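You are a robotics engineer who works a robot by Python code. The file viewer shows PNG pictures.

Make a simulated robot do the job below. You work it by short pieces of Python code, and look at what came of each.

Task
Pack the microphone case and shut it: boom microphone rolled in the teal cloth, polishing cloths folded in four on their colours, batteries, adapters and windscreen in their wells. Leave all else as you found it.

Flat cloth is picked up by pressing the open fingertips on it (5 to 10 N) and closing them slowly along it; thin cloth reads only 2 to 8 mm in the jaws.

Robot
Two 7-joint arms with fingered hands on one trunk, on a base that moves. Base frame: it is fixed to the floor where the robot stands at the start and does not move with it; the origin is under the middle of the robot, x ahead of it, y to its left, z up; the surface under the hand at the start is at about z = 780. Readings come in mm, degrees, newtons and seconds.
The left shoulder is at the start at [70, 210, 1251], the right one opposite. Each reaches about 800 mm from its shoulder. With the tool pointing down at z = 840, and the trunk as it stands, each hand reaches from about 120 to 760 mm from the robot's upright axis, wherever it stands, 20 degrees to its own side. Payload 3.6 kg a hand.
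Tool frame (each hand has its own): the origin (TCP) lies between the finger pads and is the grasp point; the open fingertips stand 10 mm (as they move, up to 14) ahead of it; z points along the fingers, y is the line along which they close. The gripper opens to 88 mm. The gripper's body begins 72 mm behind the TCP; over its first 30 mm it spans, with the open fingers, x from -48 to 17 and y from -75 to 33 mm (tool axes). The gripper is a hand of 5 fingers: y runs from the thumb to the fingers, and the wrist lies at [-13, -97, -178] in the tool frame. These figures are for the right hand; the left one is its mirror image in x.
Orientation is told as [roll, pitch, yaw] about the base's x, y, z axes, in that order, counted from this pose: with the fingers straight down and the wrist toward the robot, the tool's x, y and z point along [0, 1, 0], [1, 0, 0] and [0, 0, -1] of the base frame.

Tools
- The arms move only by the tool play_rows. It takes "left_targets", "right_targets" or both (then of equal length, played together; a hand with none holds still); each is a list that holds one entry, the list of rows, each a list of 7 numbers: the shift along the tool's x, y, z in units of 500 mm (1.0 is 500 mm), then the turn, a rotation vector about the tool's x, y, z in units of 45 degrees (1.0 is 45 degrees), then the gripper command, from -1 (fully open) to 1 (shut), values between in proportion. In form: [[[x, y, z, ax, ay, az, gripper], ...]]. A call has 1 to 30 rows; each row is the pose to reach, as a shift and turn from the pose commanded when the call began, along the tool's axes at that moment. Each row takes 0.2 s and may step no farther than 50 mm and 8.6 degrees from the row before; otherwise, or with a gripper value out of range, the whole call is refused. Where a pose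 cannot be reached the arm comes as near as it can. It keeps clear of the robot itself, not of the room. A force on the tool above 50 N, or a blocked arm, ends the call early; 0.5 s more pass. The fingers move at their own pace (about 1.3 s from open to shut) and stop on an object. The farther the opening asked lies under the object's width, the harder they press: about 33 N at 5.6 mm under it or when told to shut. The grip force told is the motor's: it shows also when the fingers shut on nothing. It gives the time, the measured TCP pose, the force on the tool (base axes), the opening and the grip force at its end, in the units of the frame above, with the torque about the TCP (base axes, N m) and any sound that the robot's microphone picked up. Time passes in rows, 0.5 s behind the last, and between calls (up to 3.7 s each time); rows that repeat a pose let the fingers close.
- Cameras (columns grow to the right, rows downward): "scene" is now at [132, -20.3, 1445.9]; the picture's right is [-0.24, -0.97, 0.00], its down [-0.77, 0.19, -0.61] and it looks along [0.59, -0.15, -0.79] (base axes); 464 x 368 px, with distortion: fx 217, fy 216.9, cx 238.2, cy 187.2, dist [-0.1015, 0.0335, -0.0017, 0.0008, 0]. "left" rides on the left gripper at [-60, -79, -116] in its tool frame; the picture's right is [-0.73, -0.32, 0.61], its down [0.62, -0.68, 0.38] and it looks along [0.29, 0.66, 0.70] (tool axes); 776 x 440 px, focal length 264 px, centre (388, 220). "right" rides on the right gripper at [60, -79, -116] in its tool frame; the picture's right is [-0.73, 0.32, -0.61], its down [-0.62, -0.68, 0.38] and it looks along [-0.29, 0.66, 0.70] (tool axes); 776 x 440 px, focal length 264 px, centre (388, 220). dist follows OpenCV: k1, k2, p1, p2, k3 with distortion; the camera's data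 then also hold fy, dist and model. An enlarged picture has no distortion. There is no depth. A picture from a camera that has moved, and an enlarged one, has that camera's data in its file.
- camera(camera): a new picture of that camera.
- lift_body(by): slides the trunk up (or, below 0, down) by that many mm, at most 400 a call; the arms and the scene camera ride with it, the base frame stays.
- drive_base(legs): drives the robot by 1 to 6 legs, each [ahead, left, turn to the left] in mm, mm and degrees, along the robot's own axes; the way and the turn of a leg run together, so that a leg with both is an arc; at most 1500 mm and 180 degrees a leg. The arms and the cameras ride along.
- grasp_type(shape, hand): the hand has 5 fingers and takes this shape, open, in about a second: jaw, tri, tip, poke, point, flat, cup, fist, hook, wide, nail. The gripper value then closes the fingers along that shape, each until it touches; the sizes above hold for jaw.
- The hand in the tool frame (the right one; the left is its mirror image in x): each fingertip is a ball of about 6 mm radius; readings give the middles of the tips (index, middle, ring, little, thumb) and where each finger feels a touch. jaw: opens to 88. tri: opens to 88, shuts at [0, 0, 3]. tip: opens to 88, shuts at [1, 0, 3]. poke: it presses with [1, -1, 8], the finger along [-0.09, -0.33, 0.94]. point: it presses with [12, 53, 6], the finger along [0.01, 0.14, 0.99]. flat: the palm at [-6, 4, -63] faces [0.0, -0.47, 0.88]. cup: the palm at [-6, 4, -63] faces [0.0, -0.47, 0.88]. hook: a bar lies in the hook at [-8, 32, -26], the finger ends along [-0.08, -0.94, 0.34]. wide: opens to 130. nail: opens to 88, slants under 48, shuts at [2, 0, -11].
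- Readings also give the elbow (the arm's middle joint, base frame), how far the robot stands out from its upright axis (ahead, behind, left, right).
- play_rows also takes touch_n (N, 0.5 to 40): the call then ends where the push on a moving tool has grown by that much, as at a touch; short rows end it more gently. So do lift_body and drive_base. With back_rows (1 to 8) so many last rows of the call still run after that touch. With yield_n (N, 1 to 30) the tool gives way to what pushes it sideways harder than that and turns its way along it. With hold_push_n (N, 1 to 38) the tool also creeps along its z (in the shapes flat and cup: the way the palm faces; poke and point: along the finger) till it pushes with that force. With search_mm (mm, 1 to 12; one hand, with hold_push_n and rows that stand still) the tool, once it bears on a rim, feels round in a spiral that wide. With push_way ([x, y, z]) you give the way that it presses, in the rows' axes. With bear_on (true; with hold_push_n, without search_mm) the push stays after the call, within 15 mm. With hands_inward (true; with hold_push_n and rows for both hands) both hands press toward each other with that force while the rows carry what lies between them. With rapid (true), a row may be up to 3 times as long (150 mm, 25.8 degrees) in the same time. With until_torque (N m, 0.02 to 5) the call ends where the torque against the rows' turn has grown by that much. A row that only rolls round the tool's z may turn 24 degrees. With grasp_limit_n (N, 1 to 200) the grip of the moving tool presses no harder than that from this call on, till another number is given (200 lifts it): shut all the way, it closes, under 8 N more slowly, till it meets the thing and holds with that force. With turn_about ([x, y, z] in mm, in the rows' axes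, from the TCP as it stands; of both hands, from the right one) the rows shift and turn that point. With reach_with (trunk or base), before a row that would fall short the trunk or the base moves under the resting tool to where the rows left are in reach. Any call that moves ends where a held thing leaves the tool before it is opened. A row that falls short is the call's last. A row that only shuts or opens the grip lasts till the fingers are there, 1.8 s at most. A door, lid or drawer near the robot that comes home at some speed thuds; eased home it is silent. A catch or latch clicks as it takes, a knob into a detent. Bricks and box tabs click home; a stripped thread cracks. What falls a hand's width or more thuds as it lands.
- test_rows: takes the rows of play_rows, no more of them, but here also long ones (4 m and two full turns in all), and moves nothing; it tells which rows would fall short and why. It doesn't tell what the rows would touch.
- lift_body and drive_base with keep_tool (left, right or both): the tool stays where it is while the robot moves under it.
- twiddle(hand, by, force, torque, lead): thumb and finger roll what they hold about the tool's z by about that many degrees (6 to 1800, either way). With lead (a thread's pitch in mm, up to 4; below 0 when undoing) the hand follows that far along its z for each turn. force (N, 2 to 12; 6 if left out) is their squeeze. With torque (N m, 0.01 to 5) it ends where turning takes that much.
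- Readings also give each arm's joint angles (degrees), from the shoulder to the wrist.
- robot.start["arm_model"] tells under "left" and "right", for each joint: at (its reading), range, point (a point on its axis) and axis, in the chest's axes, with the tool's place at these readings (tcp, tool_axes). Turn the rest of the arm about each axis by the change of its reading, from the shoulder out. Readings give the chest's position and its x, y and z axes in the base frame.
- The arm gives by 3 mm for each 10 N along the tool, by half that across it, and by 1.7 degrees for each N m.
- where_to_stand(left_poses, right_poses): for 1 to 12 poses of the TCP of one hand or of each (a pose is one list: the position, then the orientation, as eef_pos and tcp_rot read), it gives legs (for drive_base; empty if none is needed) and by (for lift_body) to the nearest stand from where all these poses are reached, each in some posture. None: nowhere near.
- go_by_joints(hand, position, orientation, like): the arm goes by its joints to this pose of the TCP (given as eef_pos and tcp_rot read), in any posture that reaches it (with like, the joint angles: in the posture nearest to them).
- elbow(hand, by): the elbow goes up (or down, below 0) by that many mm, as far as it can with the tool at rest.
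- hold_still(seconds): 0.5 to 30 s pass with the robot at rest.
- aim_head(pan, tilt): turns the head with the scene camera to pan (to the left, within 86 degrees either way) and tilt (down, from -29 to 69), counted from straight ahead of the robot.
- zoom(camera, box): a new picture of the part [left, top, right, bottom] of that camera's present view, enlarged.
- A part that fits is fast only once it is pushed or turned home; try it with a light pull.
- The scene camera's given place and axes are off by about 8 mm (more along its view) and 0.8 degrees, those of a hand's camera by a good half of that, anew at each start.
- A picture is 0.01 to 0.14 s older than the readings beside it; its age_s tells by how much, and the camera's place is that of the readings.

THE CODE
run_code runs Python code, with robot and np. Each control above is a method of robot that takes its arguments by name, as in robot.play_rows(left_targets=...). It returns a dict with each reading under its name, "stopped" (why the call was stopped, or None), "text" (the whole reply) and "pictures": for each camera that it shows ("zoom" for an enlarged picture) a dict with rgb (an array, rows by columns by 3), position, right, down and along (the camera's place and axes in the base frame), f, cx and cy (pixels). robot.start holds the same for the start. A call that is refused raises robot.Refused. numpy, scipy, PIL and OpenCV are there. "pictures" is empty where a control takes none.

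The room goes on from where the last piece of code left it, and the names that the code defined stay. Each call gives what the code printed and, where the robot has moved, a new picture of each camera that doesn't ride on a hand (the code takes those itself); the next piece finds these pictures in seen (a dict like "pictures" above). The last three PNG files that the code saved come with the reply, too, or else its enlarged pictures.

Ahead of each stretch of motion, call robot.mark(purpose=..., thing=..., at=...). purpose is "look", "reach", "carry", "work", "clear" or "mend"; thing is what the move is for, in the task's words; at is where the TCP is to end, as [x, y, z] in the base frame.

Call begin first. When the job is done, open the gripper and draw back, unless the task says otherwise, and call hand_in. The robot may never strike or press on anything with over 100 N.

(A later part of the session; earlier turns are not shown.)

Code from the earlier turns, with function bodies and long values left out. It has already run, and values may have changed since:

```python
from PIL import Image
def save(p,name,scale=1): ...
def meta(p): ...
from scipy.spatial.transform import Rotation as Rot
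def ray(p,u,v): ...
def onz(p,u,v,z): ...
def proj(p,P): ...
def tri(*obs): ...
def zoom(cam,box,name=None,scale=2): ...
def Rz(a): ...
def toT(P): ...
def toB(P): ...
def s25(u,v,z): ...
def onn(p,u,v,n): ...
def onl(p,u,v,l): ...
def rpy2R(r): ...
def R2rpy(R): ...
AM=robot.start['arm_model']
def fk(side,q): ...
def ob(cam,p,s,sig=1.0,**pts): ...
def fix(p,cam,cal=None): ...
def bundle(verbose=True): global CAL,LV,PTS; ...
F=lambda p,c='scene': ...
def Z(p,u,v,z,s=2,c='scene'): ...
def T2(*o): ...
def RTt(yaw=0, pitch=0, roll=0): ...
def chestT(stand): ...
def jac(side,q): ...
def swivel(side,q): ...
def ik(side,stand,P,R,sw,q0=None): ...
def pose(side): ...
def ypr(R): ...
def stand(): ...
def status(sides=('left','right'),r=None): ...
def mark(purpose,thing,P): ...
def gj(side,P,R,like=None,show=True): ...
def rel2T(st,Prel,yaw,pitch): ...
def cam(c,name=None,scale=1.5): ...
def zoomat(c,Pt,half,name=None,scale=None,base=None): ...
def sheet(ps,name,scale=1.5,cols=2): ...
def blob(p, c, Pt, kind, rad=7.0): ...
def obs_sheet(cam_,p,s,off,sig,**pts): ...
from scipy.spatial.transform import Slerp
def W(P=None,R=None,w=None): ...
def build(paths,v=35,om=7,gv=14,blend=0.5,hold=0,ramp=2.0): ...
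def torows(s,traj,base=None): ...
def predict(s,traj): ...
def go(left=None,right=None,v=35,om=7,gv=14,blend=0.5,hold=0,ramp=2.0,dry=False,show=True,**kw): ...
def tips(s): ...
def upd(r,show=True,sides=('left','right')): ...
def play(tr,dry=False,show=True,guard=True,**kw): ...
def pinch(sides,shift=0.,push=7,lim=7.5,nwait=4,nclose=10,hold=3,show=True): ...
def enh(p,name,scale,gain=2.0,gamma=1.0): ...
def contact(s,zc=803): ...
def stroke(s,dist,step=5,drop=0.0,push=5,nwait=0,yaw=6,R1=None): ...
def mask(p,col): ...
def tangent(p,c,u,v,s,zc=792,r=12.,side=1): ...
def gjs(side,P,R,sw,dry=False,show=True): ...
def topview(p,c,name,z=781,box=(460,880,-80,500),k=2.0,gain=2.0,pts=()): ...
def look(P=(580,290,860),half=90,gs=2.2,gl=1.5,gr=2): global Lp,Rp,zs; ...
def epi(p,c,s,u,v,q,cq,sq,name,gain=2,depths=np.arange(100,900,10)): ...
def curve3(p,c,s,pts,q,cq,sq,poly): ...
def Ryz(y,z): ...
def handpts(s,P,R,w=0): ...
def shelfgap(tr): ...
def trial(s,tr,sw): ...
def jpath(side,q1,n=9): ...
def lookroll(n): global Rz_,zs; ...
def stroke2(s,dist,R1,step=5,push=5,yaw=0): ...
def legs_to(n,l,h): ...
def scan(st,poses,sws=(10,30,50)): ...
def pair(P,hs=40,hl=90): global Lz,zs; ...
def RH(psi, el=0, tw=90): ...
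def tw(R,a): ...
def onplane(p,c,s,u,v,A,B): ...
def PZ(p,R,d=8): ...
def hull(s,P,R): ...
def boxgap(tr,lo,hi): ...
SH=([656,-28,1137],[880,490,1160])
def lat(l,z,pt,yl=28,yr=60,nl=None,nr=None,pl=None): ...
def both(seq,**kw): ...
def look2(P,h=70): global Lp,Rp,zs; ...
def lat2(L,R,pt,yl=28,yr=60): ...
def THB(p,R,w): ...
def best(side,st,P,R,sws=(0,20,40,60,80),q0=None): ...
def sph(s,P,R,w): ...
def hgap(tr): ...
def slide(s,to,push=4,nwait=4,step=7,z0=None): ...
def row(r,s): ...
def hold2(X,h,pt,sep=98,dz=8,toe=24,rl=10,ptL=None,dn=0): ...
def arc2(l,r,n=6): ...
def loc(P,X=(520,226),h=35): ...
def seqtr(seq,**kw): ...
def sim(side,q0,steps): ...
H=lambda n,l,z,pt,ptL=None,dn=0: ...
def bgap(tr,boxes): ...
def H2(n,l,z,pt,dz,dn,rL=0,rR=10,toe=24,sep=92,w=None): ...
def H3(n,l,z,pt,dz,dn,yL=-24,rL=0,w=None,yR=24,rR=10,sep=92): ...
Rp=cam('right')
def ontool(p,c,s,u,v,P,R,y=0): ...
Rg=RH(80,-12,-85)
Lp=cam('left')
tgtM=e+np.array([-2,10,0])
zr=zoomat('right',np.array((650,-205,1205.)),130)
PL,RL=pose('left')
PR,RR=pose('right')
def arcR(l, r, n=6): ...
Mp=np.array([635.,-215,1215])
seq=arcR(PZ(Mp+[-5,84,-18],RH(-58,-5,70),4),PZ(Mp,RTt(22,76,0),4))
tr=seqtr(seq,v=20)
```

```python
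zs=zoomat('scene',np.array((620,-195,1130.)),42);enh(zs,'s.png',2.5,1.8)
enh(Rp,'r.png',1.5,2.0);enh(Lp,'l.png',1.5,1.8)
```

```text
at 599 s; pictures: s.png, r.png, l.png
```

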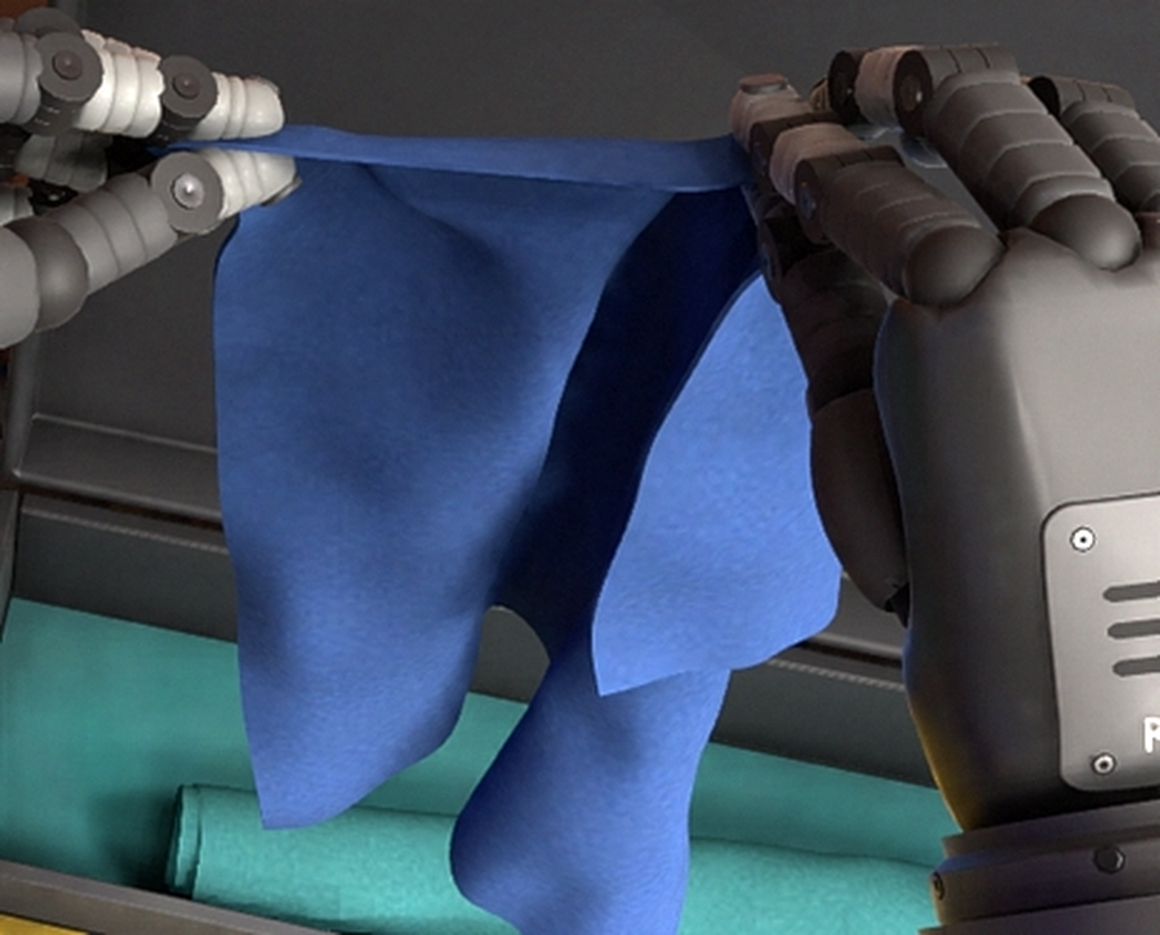

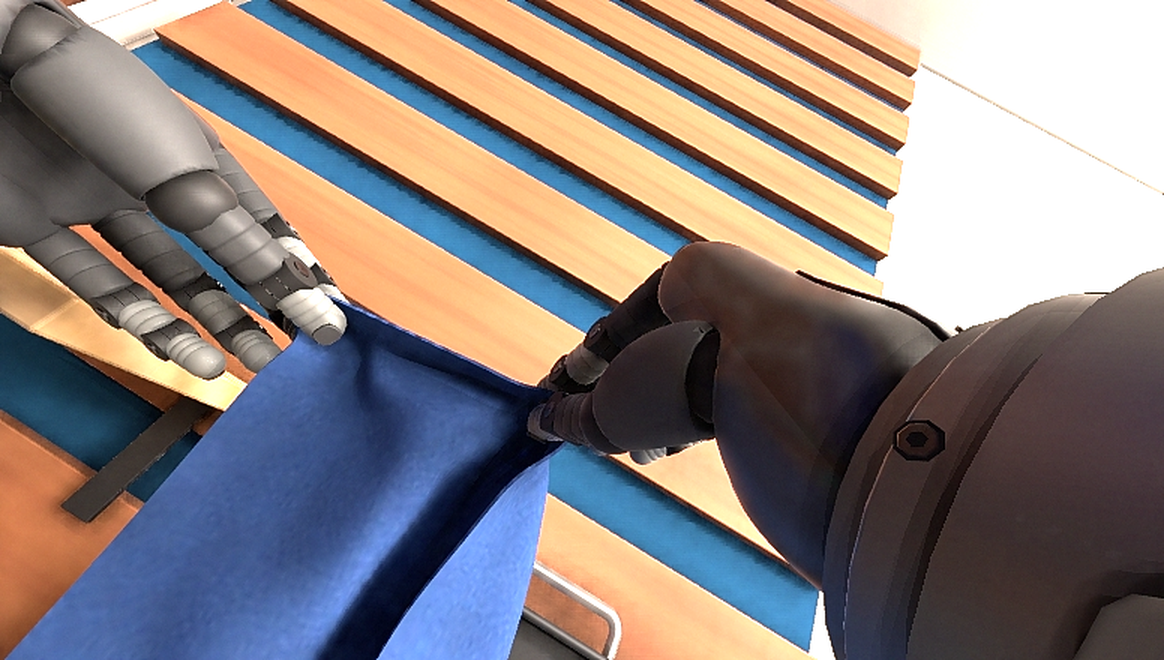

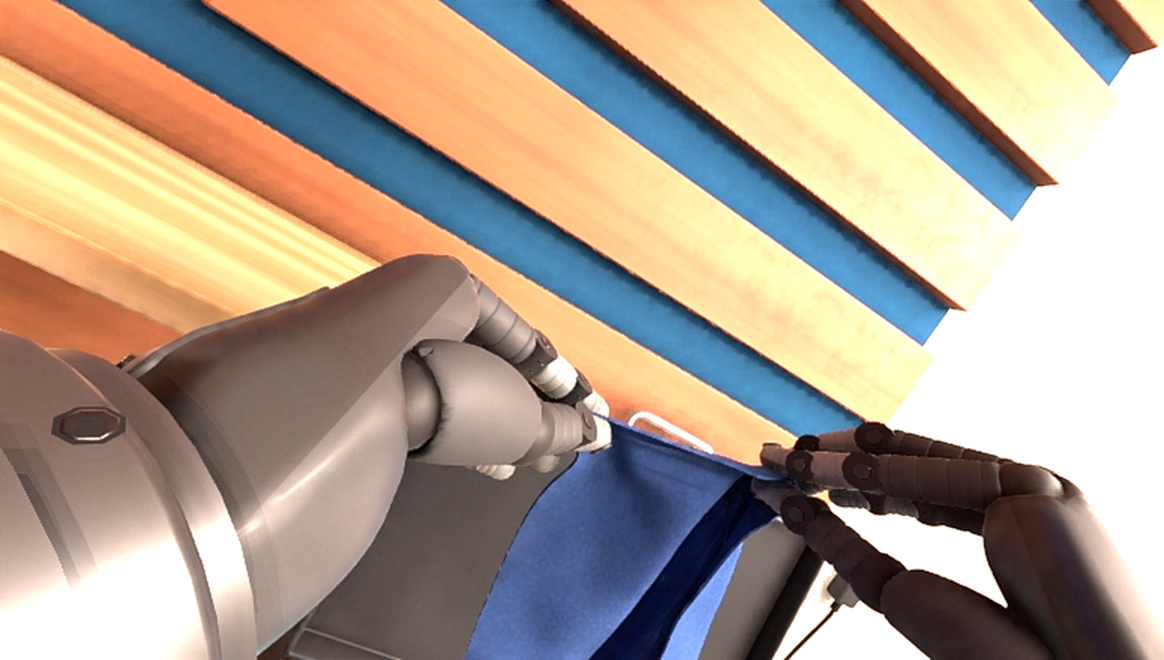

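```python
polyD=[(762,272),(725,320),(685,385),(655,440),(635,505),(612,560),(596,610),(594,650),(601,695)]
print(curve3(Rp,'right',1.5,[(545,458),(505,490),(470,535),(440,575),(405,618),(379,658)],zs,'scene',2.5,polyD).round(1))
print(curve3(Lp,'left',1.5,[(775,522),(740,545),(700,595),(665,655)],zs,'scene',2.5,polyD).round(1))
for z in (1090,1100,1110): print(Z(zs,601,695,z,2.5).round())
print(tips('right').round(1))
```

```text
[[ 621.2 -216.2 1191.1    2.2]
 [ 618.9 -211.4 1176.5    0. ]
 [ 618.4 -209.3 1161.4    0. ]
 [ 617.9 -208.1 1149.6    0.1]
 [ 610.2 -206.5 1139.4    0.1]
 [ 609.  -206.4 1131.     0.1]]
[[ 614.6 -213.1 1195.9    0. ]
 [ 621.  -212.4 1178.2    0. ]
 [ 619.1 -208.7 1152.2    0.1]
 [ 614.8 -207.6 1124.6    0.2]]
[ 597. -211. 1090.]
[ 591. -209. 1100.]
[ 584. -208. 1110.]
[[ 636.8 -211.  1217.9]
 [ 642.2 -223.1 1215.3]
 [ 642.6 -239.  1214.3]
 [ 639.5 -254.4 1217.9]
 [ 636.1 -215.3 1206.1]]
at 599 s; pictures: none, as the robot has not moved
```

```python
PR,RR=pose('right');Mp=PR+4*RR[:,2]
def Apos(a,dn=0,r=85): 
    rr=np.sqrt(r*r-dn*dn);return Mp+np.array([dn,rr*np.sin(np.radians(a)),-rr*np.cos(np.radians(a))])
Lw=[PZ(Apos(62,-10),RH(-58,3,76),4),PZ(Apos(48,-13),RH(-58,12,80),4),PZ(Apos(34,-15),RH(-58,20,84),4)]
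tr=build({'left':Lw},v=12);o=predict('left',tr['left']);print(o[:,4].max(),o[-1].round(),hgap(tr))
mark('work','blue cloth',Lw[-1][0])
play(tr)
zs=zoomat('scene',np.array((620,-195,1110.)),45);enh(zs,'s.png',2.5,1.8)
Lp=cam('left');Rp=cam('right');enh(Rp,'r.png',1.5,1.8);enh(Lp,'l.png',1.5,1.8)
```

```text
2.4712703722169703e-05 [ 166.  -33. 1103.  -25.    0.  -14.  -14.  -10.   99.  -42.   24.  126.] (59, 7, (15, 15))
 t=601.8 L P [ 622.8 -164.3 1143.9] ypr [  34.1    5.9 -109.8] w 0.0 gf 9.9 F [-0.2 -0.6 -0.1] elb [ 219.   92. 1090.] sw 12 q [-3, 12, -36, 99, 49, 26, 53]
at 604 s; pictures: scene, s.png, r.png, l.png
```

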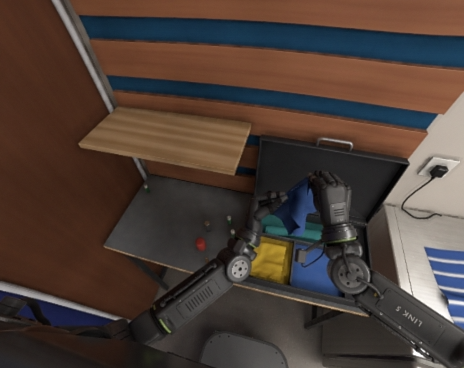

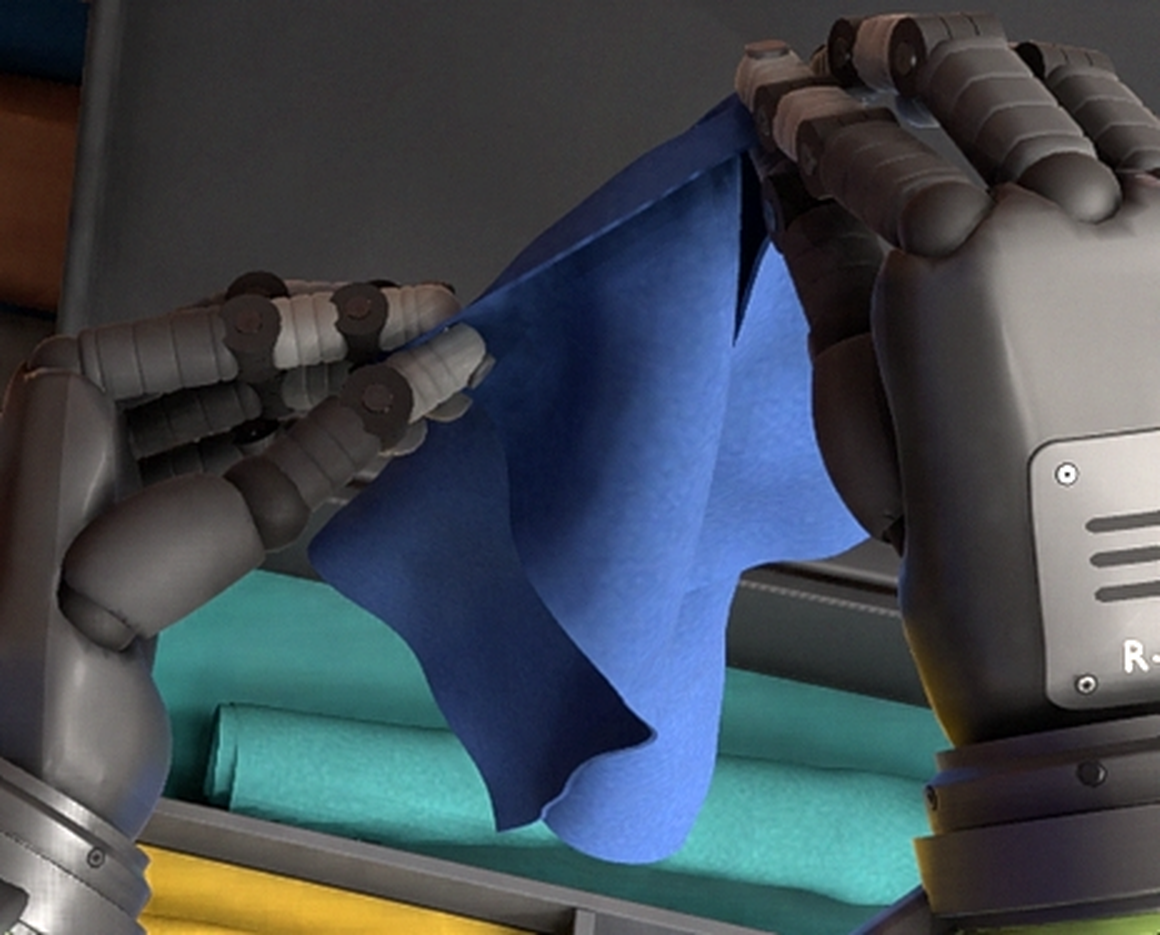

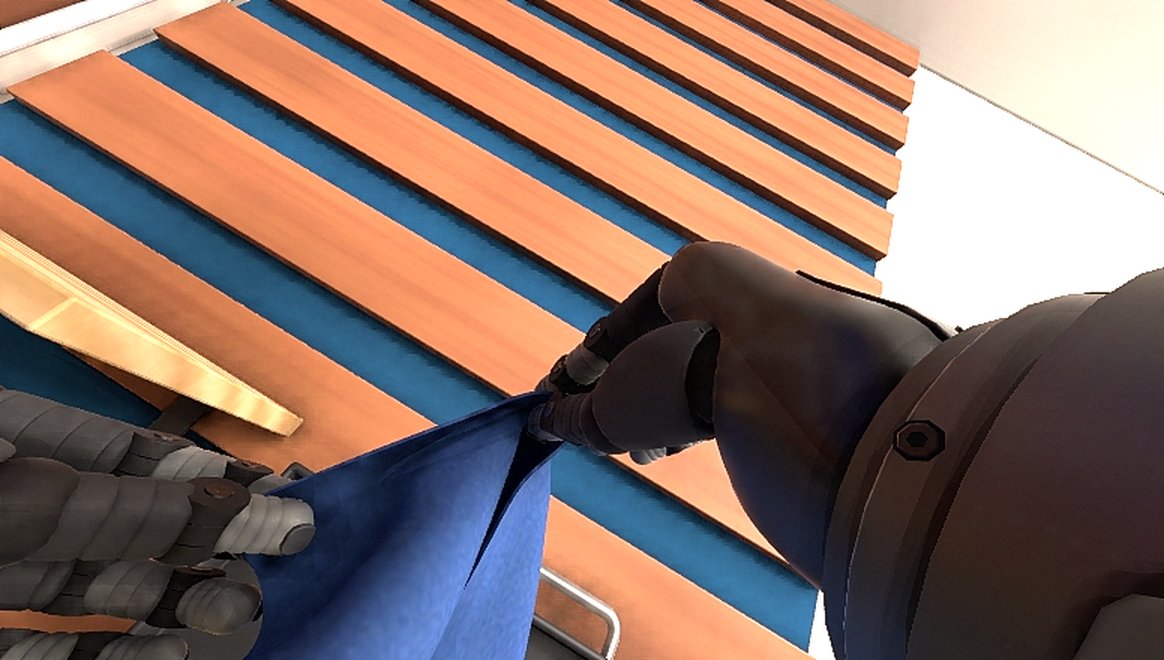

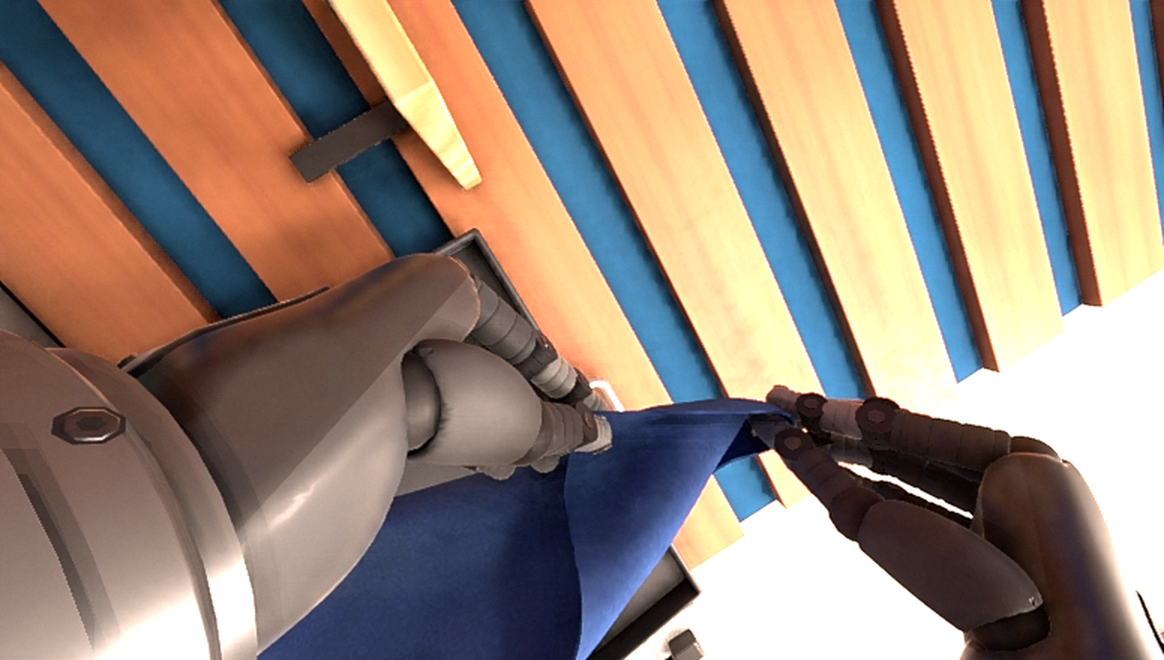

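```python
status()
```

```text
 t=601.8 L P [ 622.8 -164.3 1143.9] ypr [  34.1    5.9 -109.8] w 0.0 gf 9.9 F [-0.2 -0.6 -0.1] elb [ 219.   92. 1090.] sw 12 q [-3, 12, -36, 99, 49, 26, 53]
 t=601.8 R P [ 631.3 -218.8 1216.1] ypr [22.5 75.8 -0.3] w 0.1 gf 9.7 F [ 0.2  0.5 -0.7] elb [ 317. -558. 1172.] sw 56 q [21, 41, -60, 122, -81, -45, 109]
at 604 s; pictures: none, as the robot has not moved
```

```python
look2((620,-210,1090),90)
print(Mp)
```

```text
[ 638.  -215.3 1214.2]
at 610 s; pictures: s.png, l.png, r.png
```

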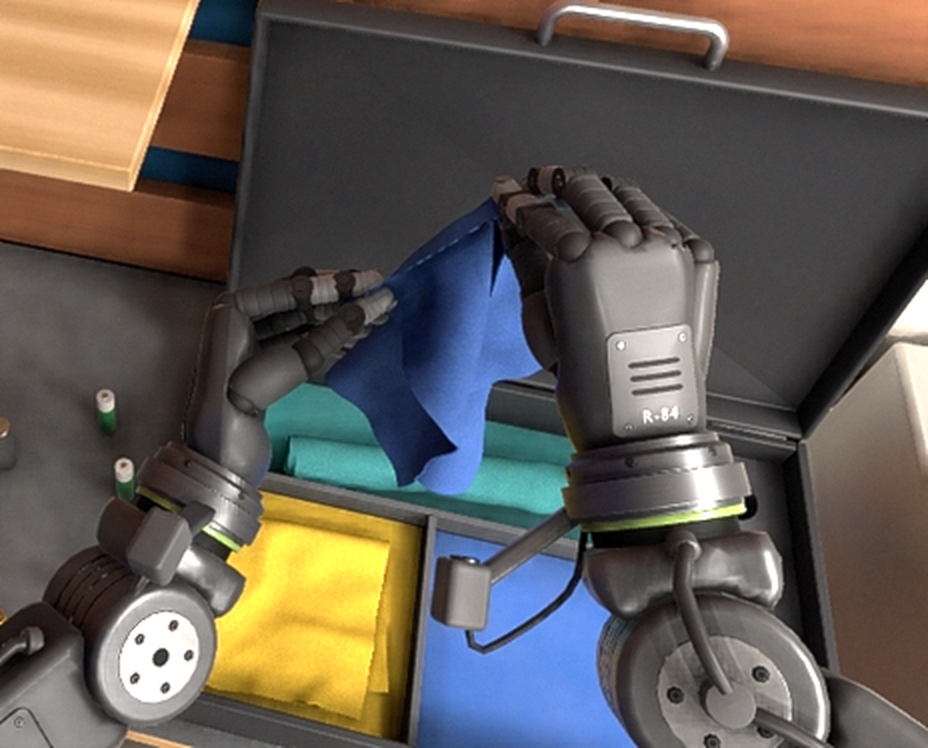

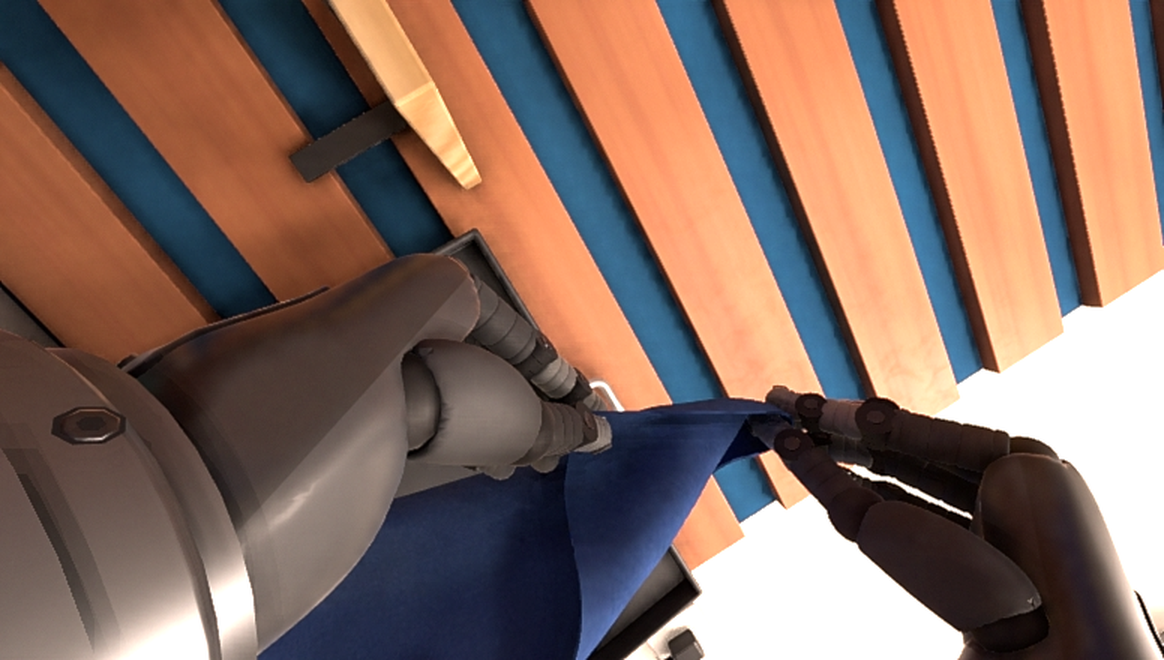

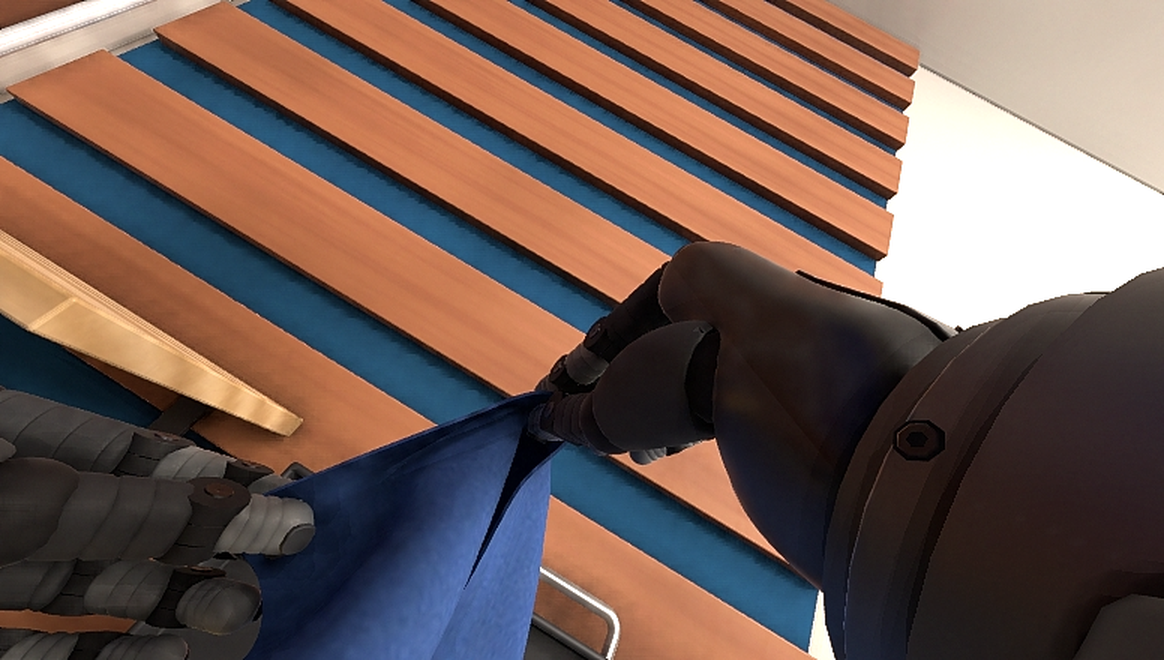

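```python
zs=zoomat('scene',np.array((620,-210,1110.)),45);enh(zs,'s.png',2,2.4)
rz=zoom('right',[130,230,430,440]);enh(rz,'r.png',1.6,2.2)
lz=zoom('left',[160,240,560,440]);enh(lz,'l.png',1.6,3.0)
```

```text
at 612 s; pictures: s.png, r.png, l.png
```

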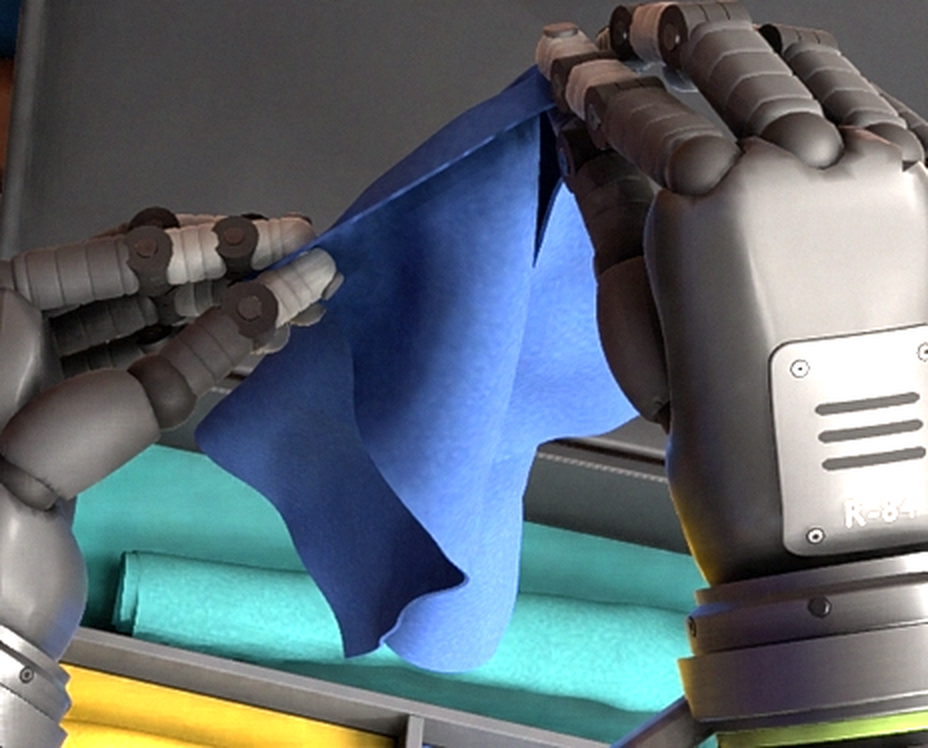

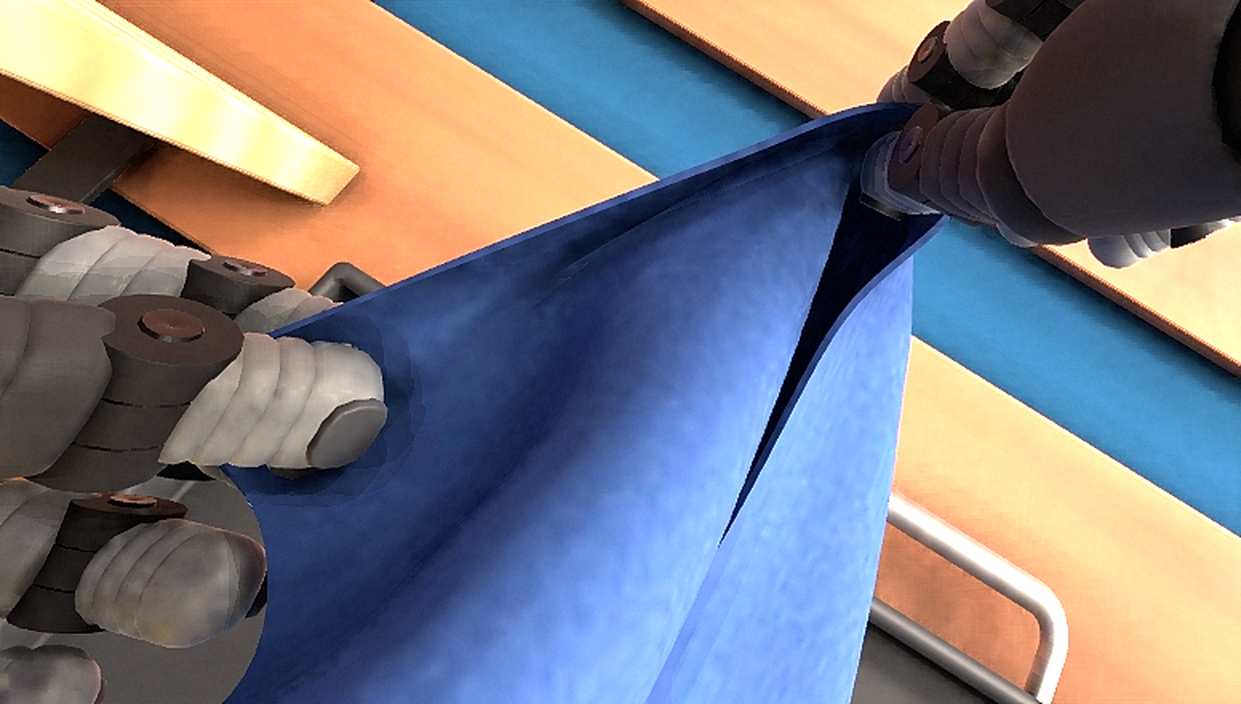

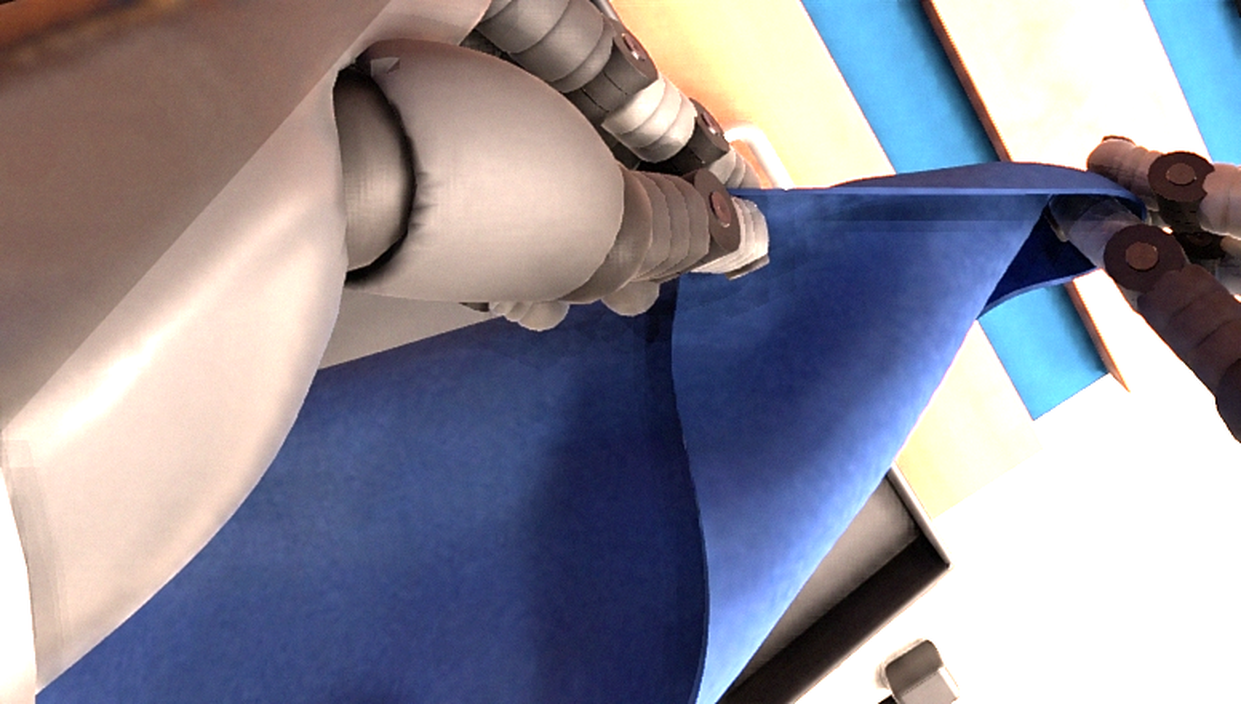

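```python
def cst(p,name,scale,lo=1,hi=99.5,ch=None):
    a=p['rgb'].astype(float); g=a.mean(2) if ch is None else a[...,ch]
    m=(a[...,2]>a[...,0]*1.4)
    l,h=np.percentile(g[m],[lo,hi]); g=np.clip((g-l)/(h-l),0,1)
    Image.fromarray((g*255).astype(np.uint8)).resize((int(a.shape[1]*scale),int(a.shape[0]*scale)),Image.LANCZOS).save(name)
zs2=zoomat('scene',np.array((610,-210,1085.)),30);cst(zs2,'s.png',2,20,99.5,2)
rz=zoom('right',[250,360,390,440]);cst(rz,'r.png',1.5,20,99.5,2)
```

```text
at 612 s; pictures: s.png, r.png
```

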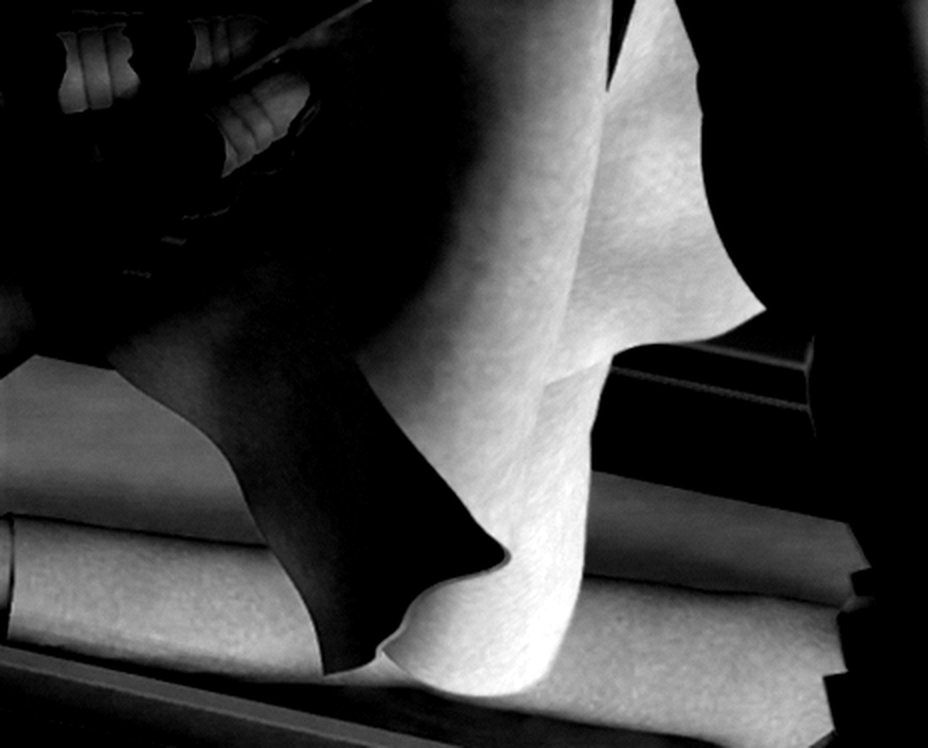

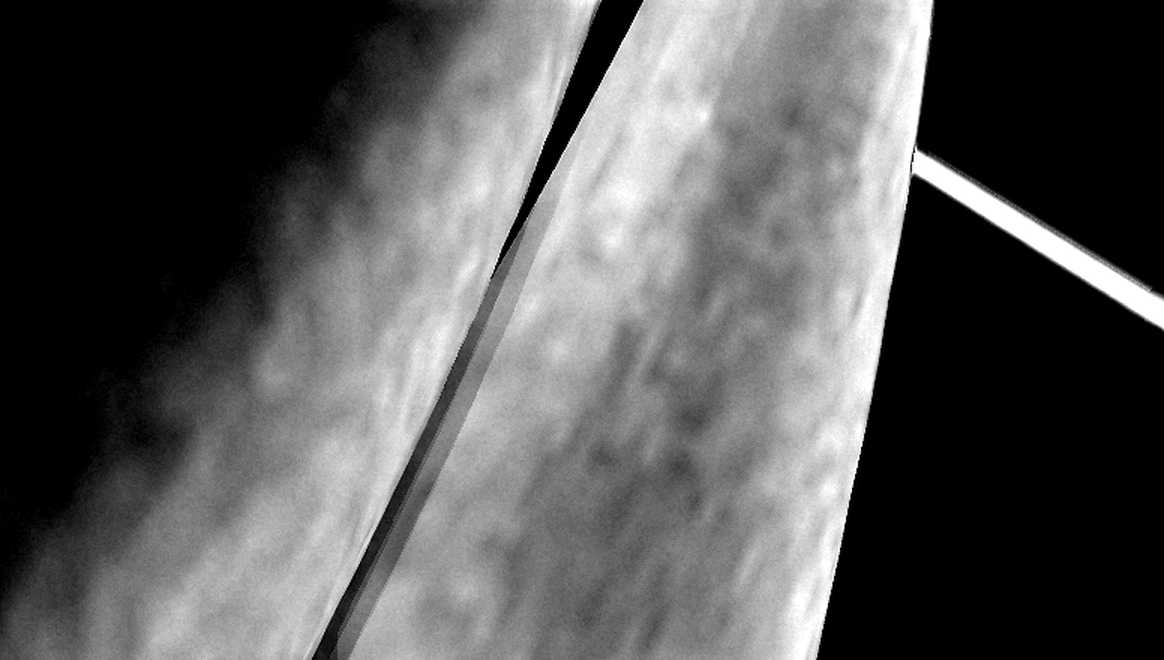

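```python
PL0,RL0=pose('left');A0=PL0+4*RL0[:,2];e0=(Mp-A0)/np.linalg.norm(Mp-A0)
def rotto(a,b):
    v=np.cross(a,b);s=np.linalg.norm(v);return Rot.from_rotvec(v/max(s,1e-9)*np.arctan2(s,a@b)).as_matrix()
def AW(a,dn,phi,r=85,f=1.0,w=None):
    p=Apos(a,dn,r);e=(Mp-p)/np.linalg.norm(Mp-p)
    Q=Rot.from_rotvec(Rot.from_matrix(rotto(e0,e)).as_rotvec()*f).as_matrix()
    R=Rot.from_rotvec(e*np.radians(phi)).as_matrix()@Q@RL0
    x=PZ(p,R,4);return (x[0],x[1],w)
def rhinfo(R):
    z=R[:,2];psi=np.degrees(np.arctan2(z[1],z[0]));el=np.degrees(np.arcsin(z[2]));lft=np.array([-np.sin(np.radians(psi)),np.cos(np.radians(psi)),0]);up=np.cross(z,lft)
    return np.round([psi,el,np.degrees(np.arctan2(R[:,1]@lft,R[:,1]@up))])
print(A0,np.linalg.norm(Mp-A0),rhinfo(RL0))
for a,dn,phi in [(58,20,20),(58,20,40),(35,25,30),(35,25,45),(20,20,40)]:
    w=AW(a,dn,phi,f=0.7);tr=build({'left':[w]});o=predict('left',tr['left'])
    print(a,dn,phi,w[0].round(),rhinfo(w[1]),'hgap',hgap(tr),'err',o[:,4].max().round(1),o[-1,:4].round(),o[-1,5:].round())
print(np.array(AM['left']['range']))
```

```text
[ 624.8 -167.5 1145.2] 84.94805136474194 [-58.  20.  84.]
58 20 20 [ 656. -142. 1169.] [-67.  20.  52.] hgap (63, 0, (15, 15)) err 0.0 [ 302.  130. 1114.   36.] [ 14.  20. -44.  84.  33.  47.  60.]
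58 20 40 [ 656. -142. 1168.] [-63.  31.  38.] hgap (61, 1, (15, 15)) err 0.0 [ 326.   75. 1112.   28.] [ 18.   9. -42.  65.  26.  72.  55.]
35 25 30 [ 661. -166. 1145.] [-58.  40.  55.] hgap (56, 2, (15, 15)) err 0.0 [ 331.   23. 1113.   19.] [ 19.  -0. -42.  53.  32.  77.  65.]
35 25 45 [ 661. -167. 1145.] [-50.  49.  50.] hgap (49, 3, (15, 15)) err 1044.5 [ -43.  -61. 1255.  152.] [-66. -23.  29.  63. 164.  68.  23.]
20 20 40 [ 656. -185. 1134.] [-38.  50.  68.] hgap (37, 4, (15, 15)) err 99.3 [ 294.  -79. 1127.  -30.] [ 12. -23.  -9.  48.   5.  78.  73.]
[[ -66.  170.]
 [ -23.  147.]
 [-147.  147.]
 [   2.  144.]
 [-164.  164.]
 [ -81.   81.]
 [-172.  172.]]
at 612 s; pictures: none, as the robot has not moved
```

```python
w1=AW(46,8,10,f=0.7);w2=AW(58,22,20,f=0.7)
mark('work','blue polishing cloth',w2[0]);go(left=[w1,w2],v=14,hold=2)
zs=zoomat('scene',np.array((620,-200,1110.)),50);enh(zs,'s.png',2,2.4)
Lp=cam('left');enh(Lp,'l.png',1.5,2.0);Rp=cam('right');enh(Rp,'r.png',1.5,2.0)
```

```text
extra {'left_mean force': [-1.41, -1.74, 1.19], 'right_mean force': [1.59, 1.52, -1.36]}
 t=613.9 L P [ 658.8 -142.3 1167.3] ypr [  37.6   36.  -115.7] w 0.0 gf 9.9 F [-2.1 -1.1  1.3] elb [ 309.  127. 1117.] sw 37 q [15, 20, -44, 82, 32, 50, 62]
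at 616 s; pictures: scene, s.png, l.png, r.png
```

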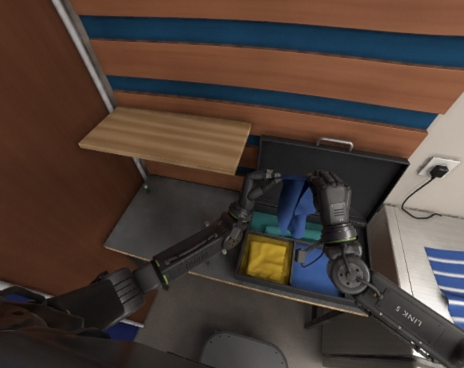

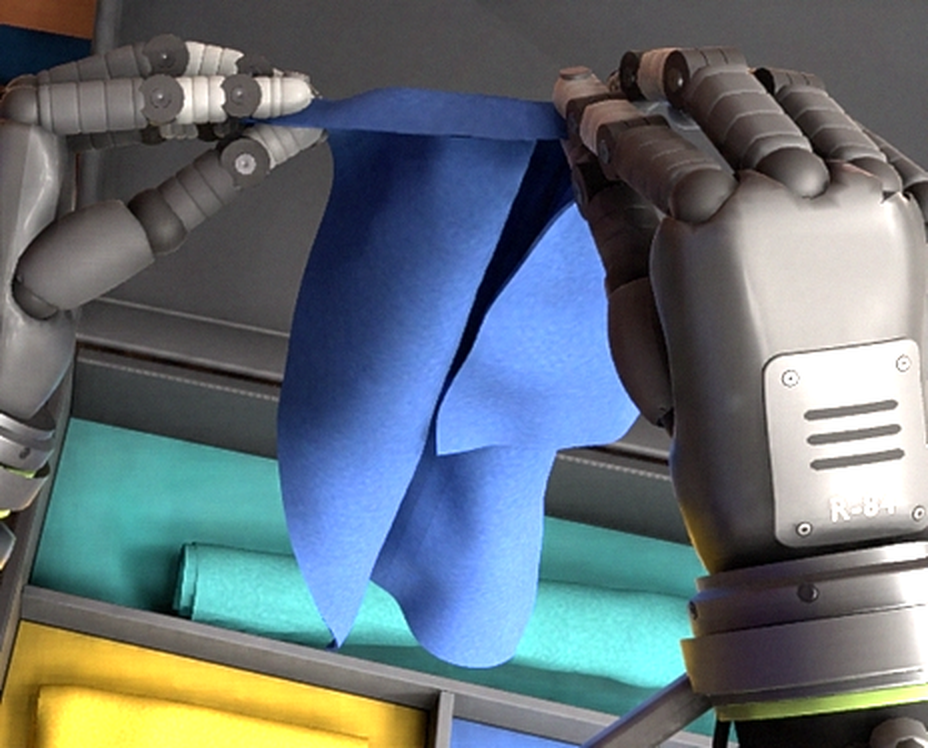

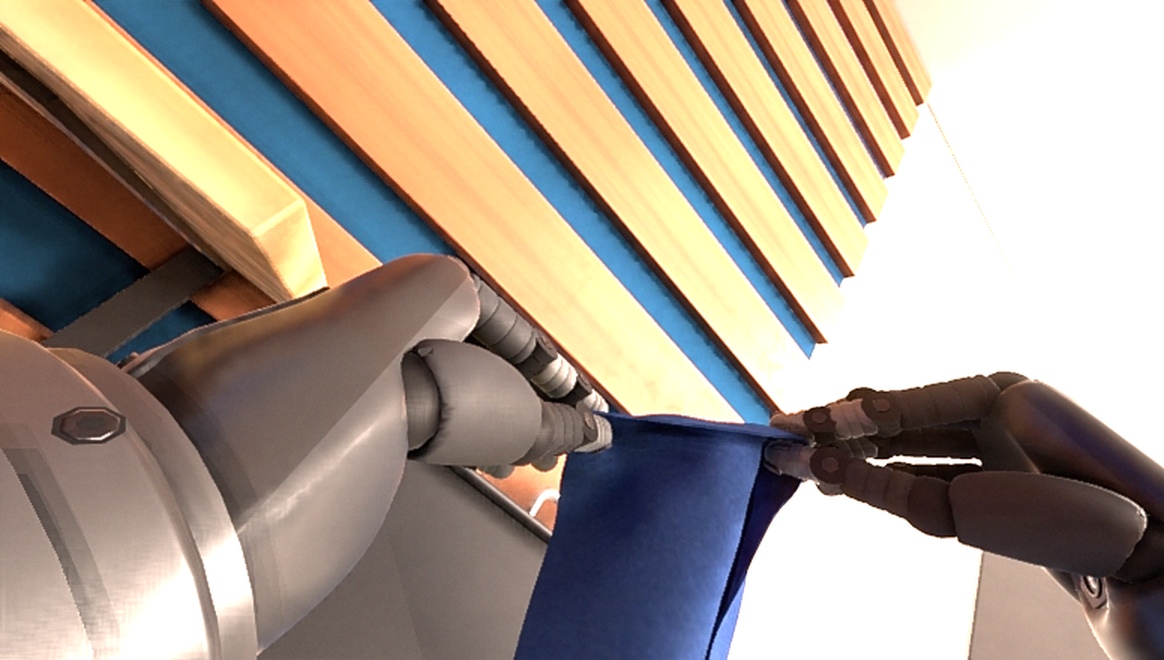

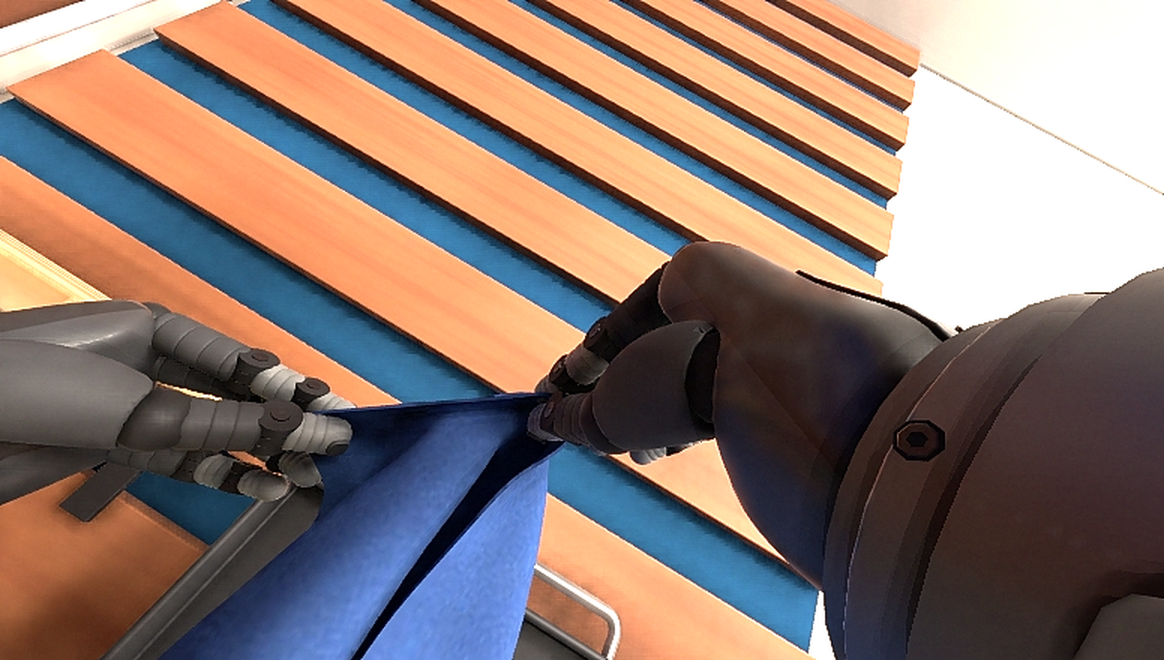

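```python
print(pose('left'),pose('right')[0])
```

```text
(array([ 658.8, -142.3, 1167.3]), array([[ 0.7,  0.6,  0.3],
       [-0. ,  0.5, -0.9],
       [-0.7,  0.6,  0.4]])) [ 631.6 -218.1 1215.9]
at 616 s; pictures: none, as the robot has not moved
```

```python
print('D edge');print(curve3(Rp,'right',1.5,[(555,443),(500,475),(450,525),(405,595),(368,657)],zs,'scene',2,[(578,198),(540,235),(490,305),(470,355),(442,400),(436,425),(437,455)]).round())
print('A side');print(curve3(Rp,'right',1.5,[(322,500),(290,545),(230,595),(160,657)],zs,'scene',2,[(330,140),(333,185),(310,255),(290,330),(279,430),(287,530),(310,600),(335,648)]).round())
print('A side L');print(curve3(Lp,'left',1.5,[(565,460),(556,530),(535,600),(519,657)],zs,'scene',2,[(330,140),(333,185),(310,255),(290,330),(279,430),(287,530),(310,600),(335,648)]).round())
for z in (1090,1080): print(Z(zs,437,455,z))
for z in (930,940): print(Z(zs,335,648,z))
```

```text
D edge
[[ 617. -217. 1197.    3.]
 [ 614. -208. 1180.    0.]
 [ 611. -204. 1162.    0.]
 [ 615. -204. 1143.    0.]
 [ 618. -204. 1128.    0.]]
A side
[[ 653. -158. 1146.    0.]
 [ 656. -158. 1130.    0.]
 [ 647. -156. 1114.    0.]
 [ 638. -155. 1100.    0.]]
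A side L
[[ 665. -153. 1150.    5.]
 [ 657. -158. 1130.    0.]
 [ 642. -156. 1111.    0.]
 [ 635. -155. 1100.    0.]]
[ 604.4 -201.9 1090. ]
[ 610.9 -203.2 1080. ]
[ 619.9 -194.7  930. ]
[ 614.7 -193.8  940. ]
at 616 s; pictures: none, as the robot has not moved
```

```python
def AW2(a,dn,phi,ip,r=85,f=0.7,w=None):
    x=AW(a,dn,phi,r,f);p=x[0]+4*x[1][:,2];R=x[1]@Rot.from_euler('y',ip,degrees=True).as_matrix();y=PZ(p,R,4);return (y[0],y[1],w)
for a,dn,phi,ip in [(40,34,25,-20),(40,34,25,20),(22,30,25,25),(22,30,25,-25)]:
    w=AW2(a,dn,phi,ip,r=82);tr=build({'left':[w]});o=predict('left',tr['left'])
    print(a,dn,phi,ip,w[0].round(),rhinfo(w[1]),'hgap',hgap(tr),'err',o[:,4].max().round(1),o[-1,:4].round(),o[-1,5:].round())
```

```text
40 34 25 -20 [ 672. -165. 1154.] [-89.  51.  36.] hgap (65, 4, (4, 4)) err 319.5 [ 296.  -39. 1113.  -27.] [ 11. -15.  -7.  31. -14.  81. 105.]
40 34 25 20 [ 670. -164. 1156.] [-55.  21.  57.] hgap (51, 3, (15, 15)) err 0.0 [ 286.   74. 1099.   19.] [ 10.   9. -39.  80.  35.  47.  49.]
22 30 25 25 [ 665. -184. 1142.] [-46.  24.  70.] hgap (19, 5, (15, 15)) err 0.0 [ 264.   27. 1093.    5.] [  6.  -0. -36.  79.  40.  47.  45.]
22 30 25 -25 [ 668. -185. 1140.] [-87.  66.  38.] hgap (62, 4, (4, 4)) err 275.7 [ 193.  -66. 1109.  -26.] [  -9.  -19.  -22.  107.  -97.   -7. -155.]
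at 616 s; pictures: none, as the robot has not moved
```

```python
w1=AW2(50,32,23,10,r=82);w2=AW2(38,34,25,18,r=82)
mark('work','blue polishing cloth',w2[0]);go(left=[w1,w2],v=10,hold=2)
def lk(P=(620,-200,1110.),h=50):
    global zs,Lp,Rp
    zs=zoomat('scene',np.array(P,float),h);enh(zs,'s.png',2,2.4)
    Lp=cam('left');enh(Lp,'l.png',1.5,2.0);Rp=cam('right');enh(Rp,'r.png',1.5,2.0)
lk()
```

```text
extra {'left_mean force': [-0.01, -0.07, 0.44], 'right_mean force': [0.76, 0.68, -1.04]}
 t=618.5 L P [ 668.  -166.4 1154.3] ypr [  48.8   28.9 -117.5] w 0.0 gf 10.1 F [-1.1  0.7  0.3] elb [ 294.   69. 1100.] sw 20 q [11, 8, -40, 77, 35, 51, 52]
at 620 s; pictures: scene, s.png, l.png, r.png
```

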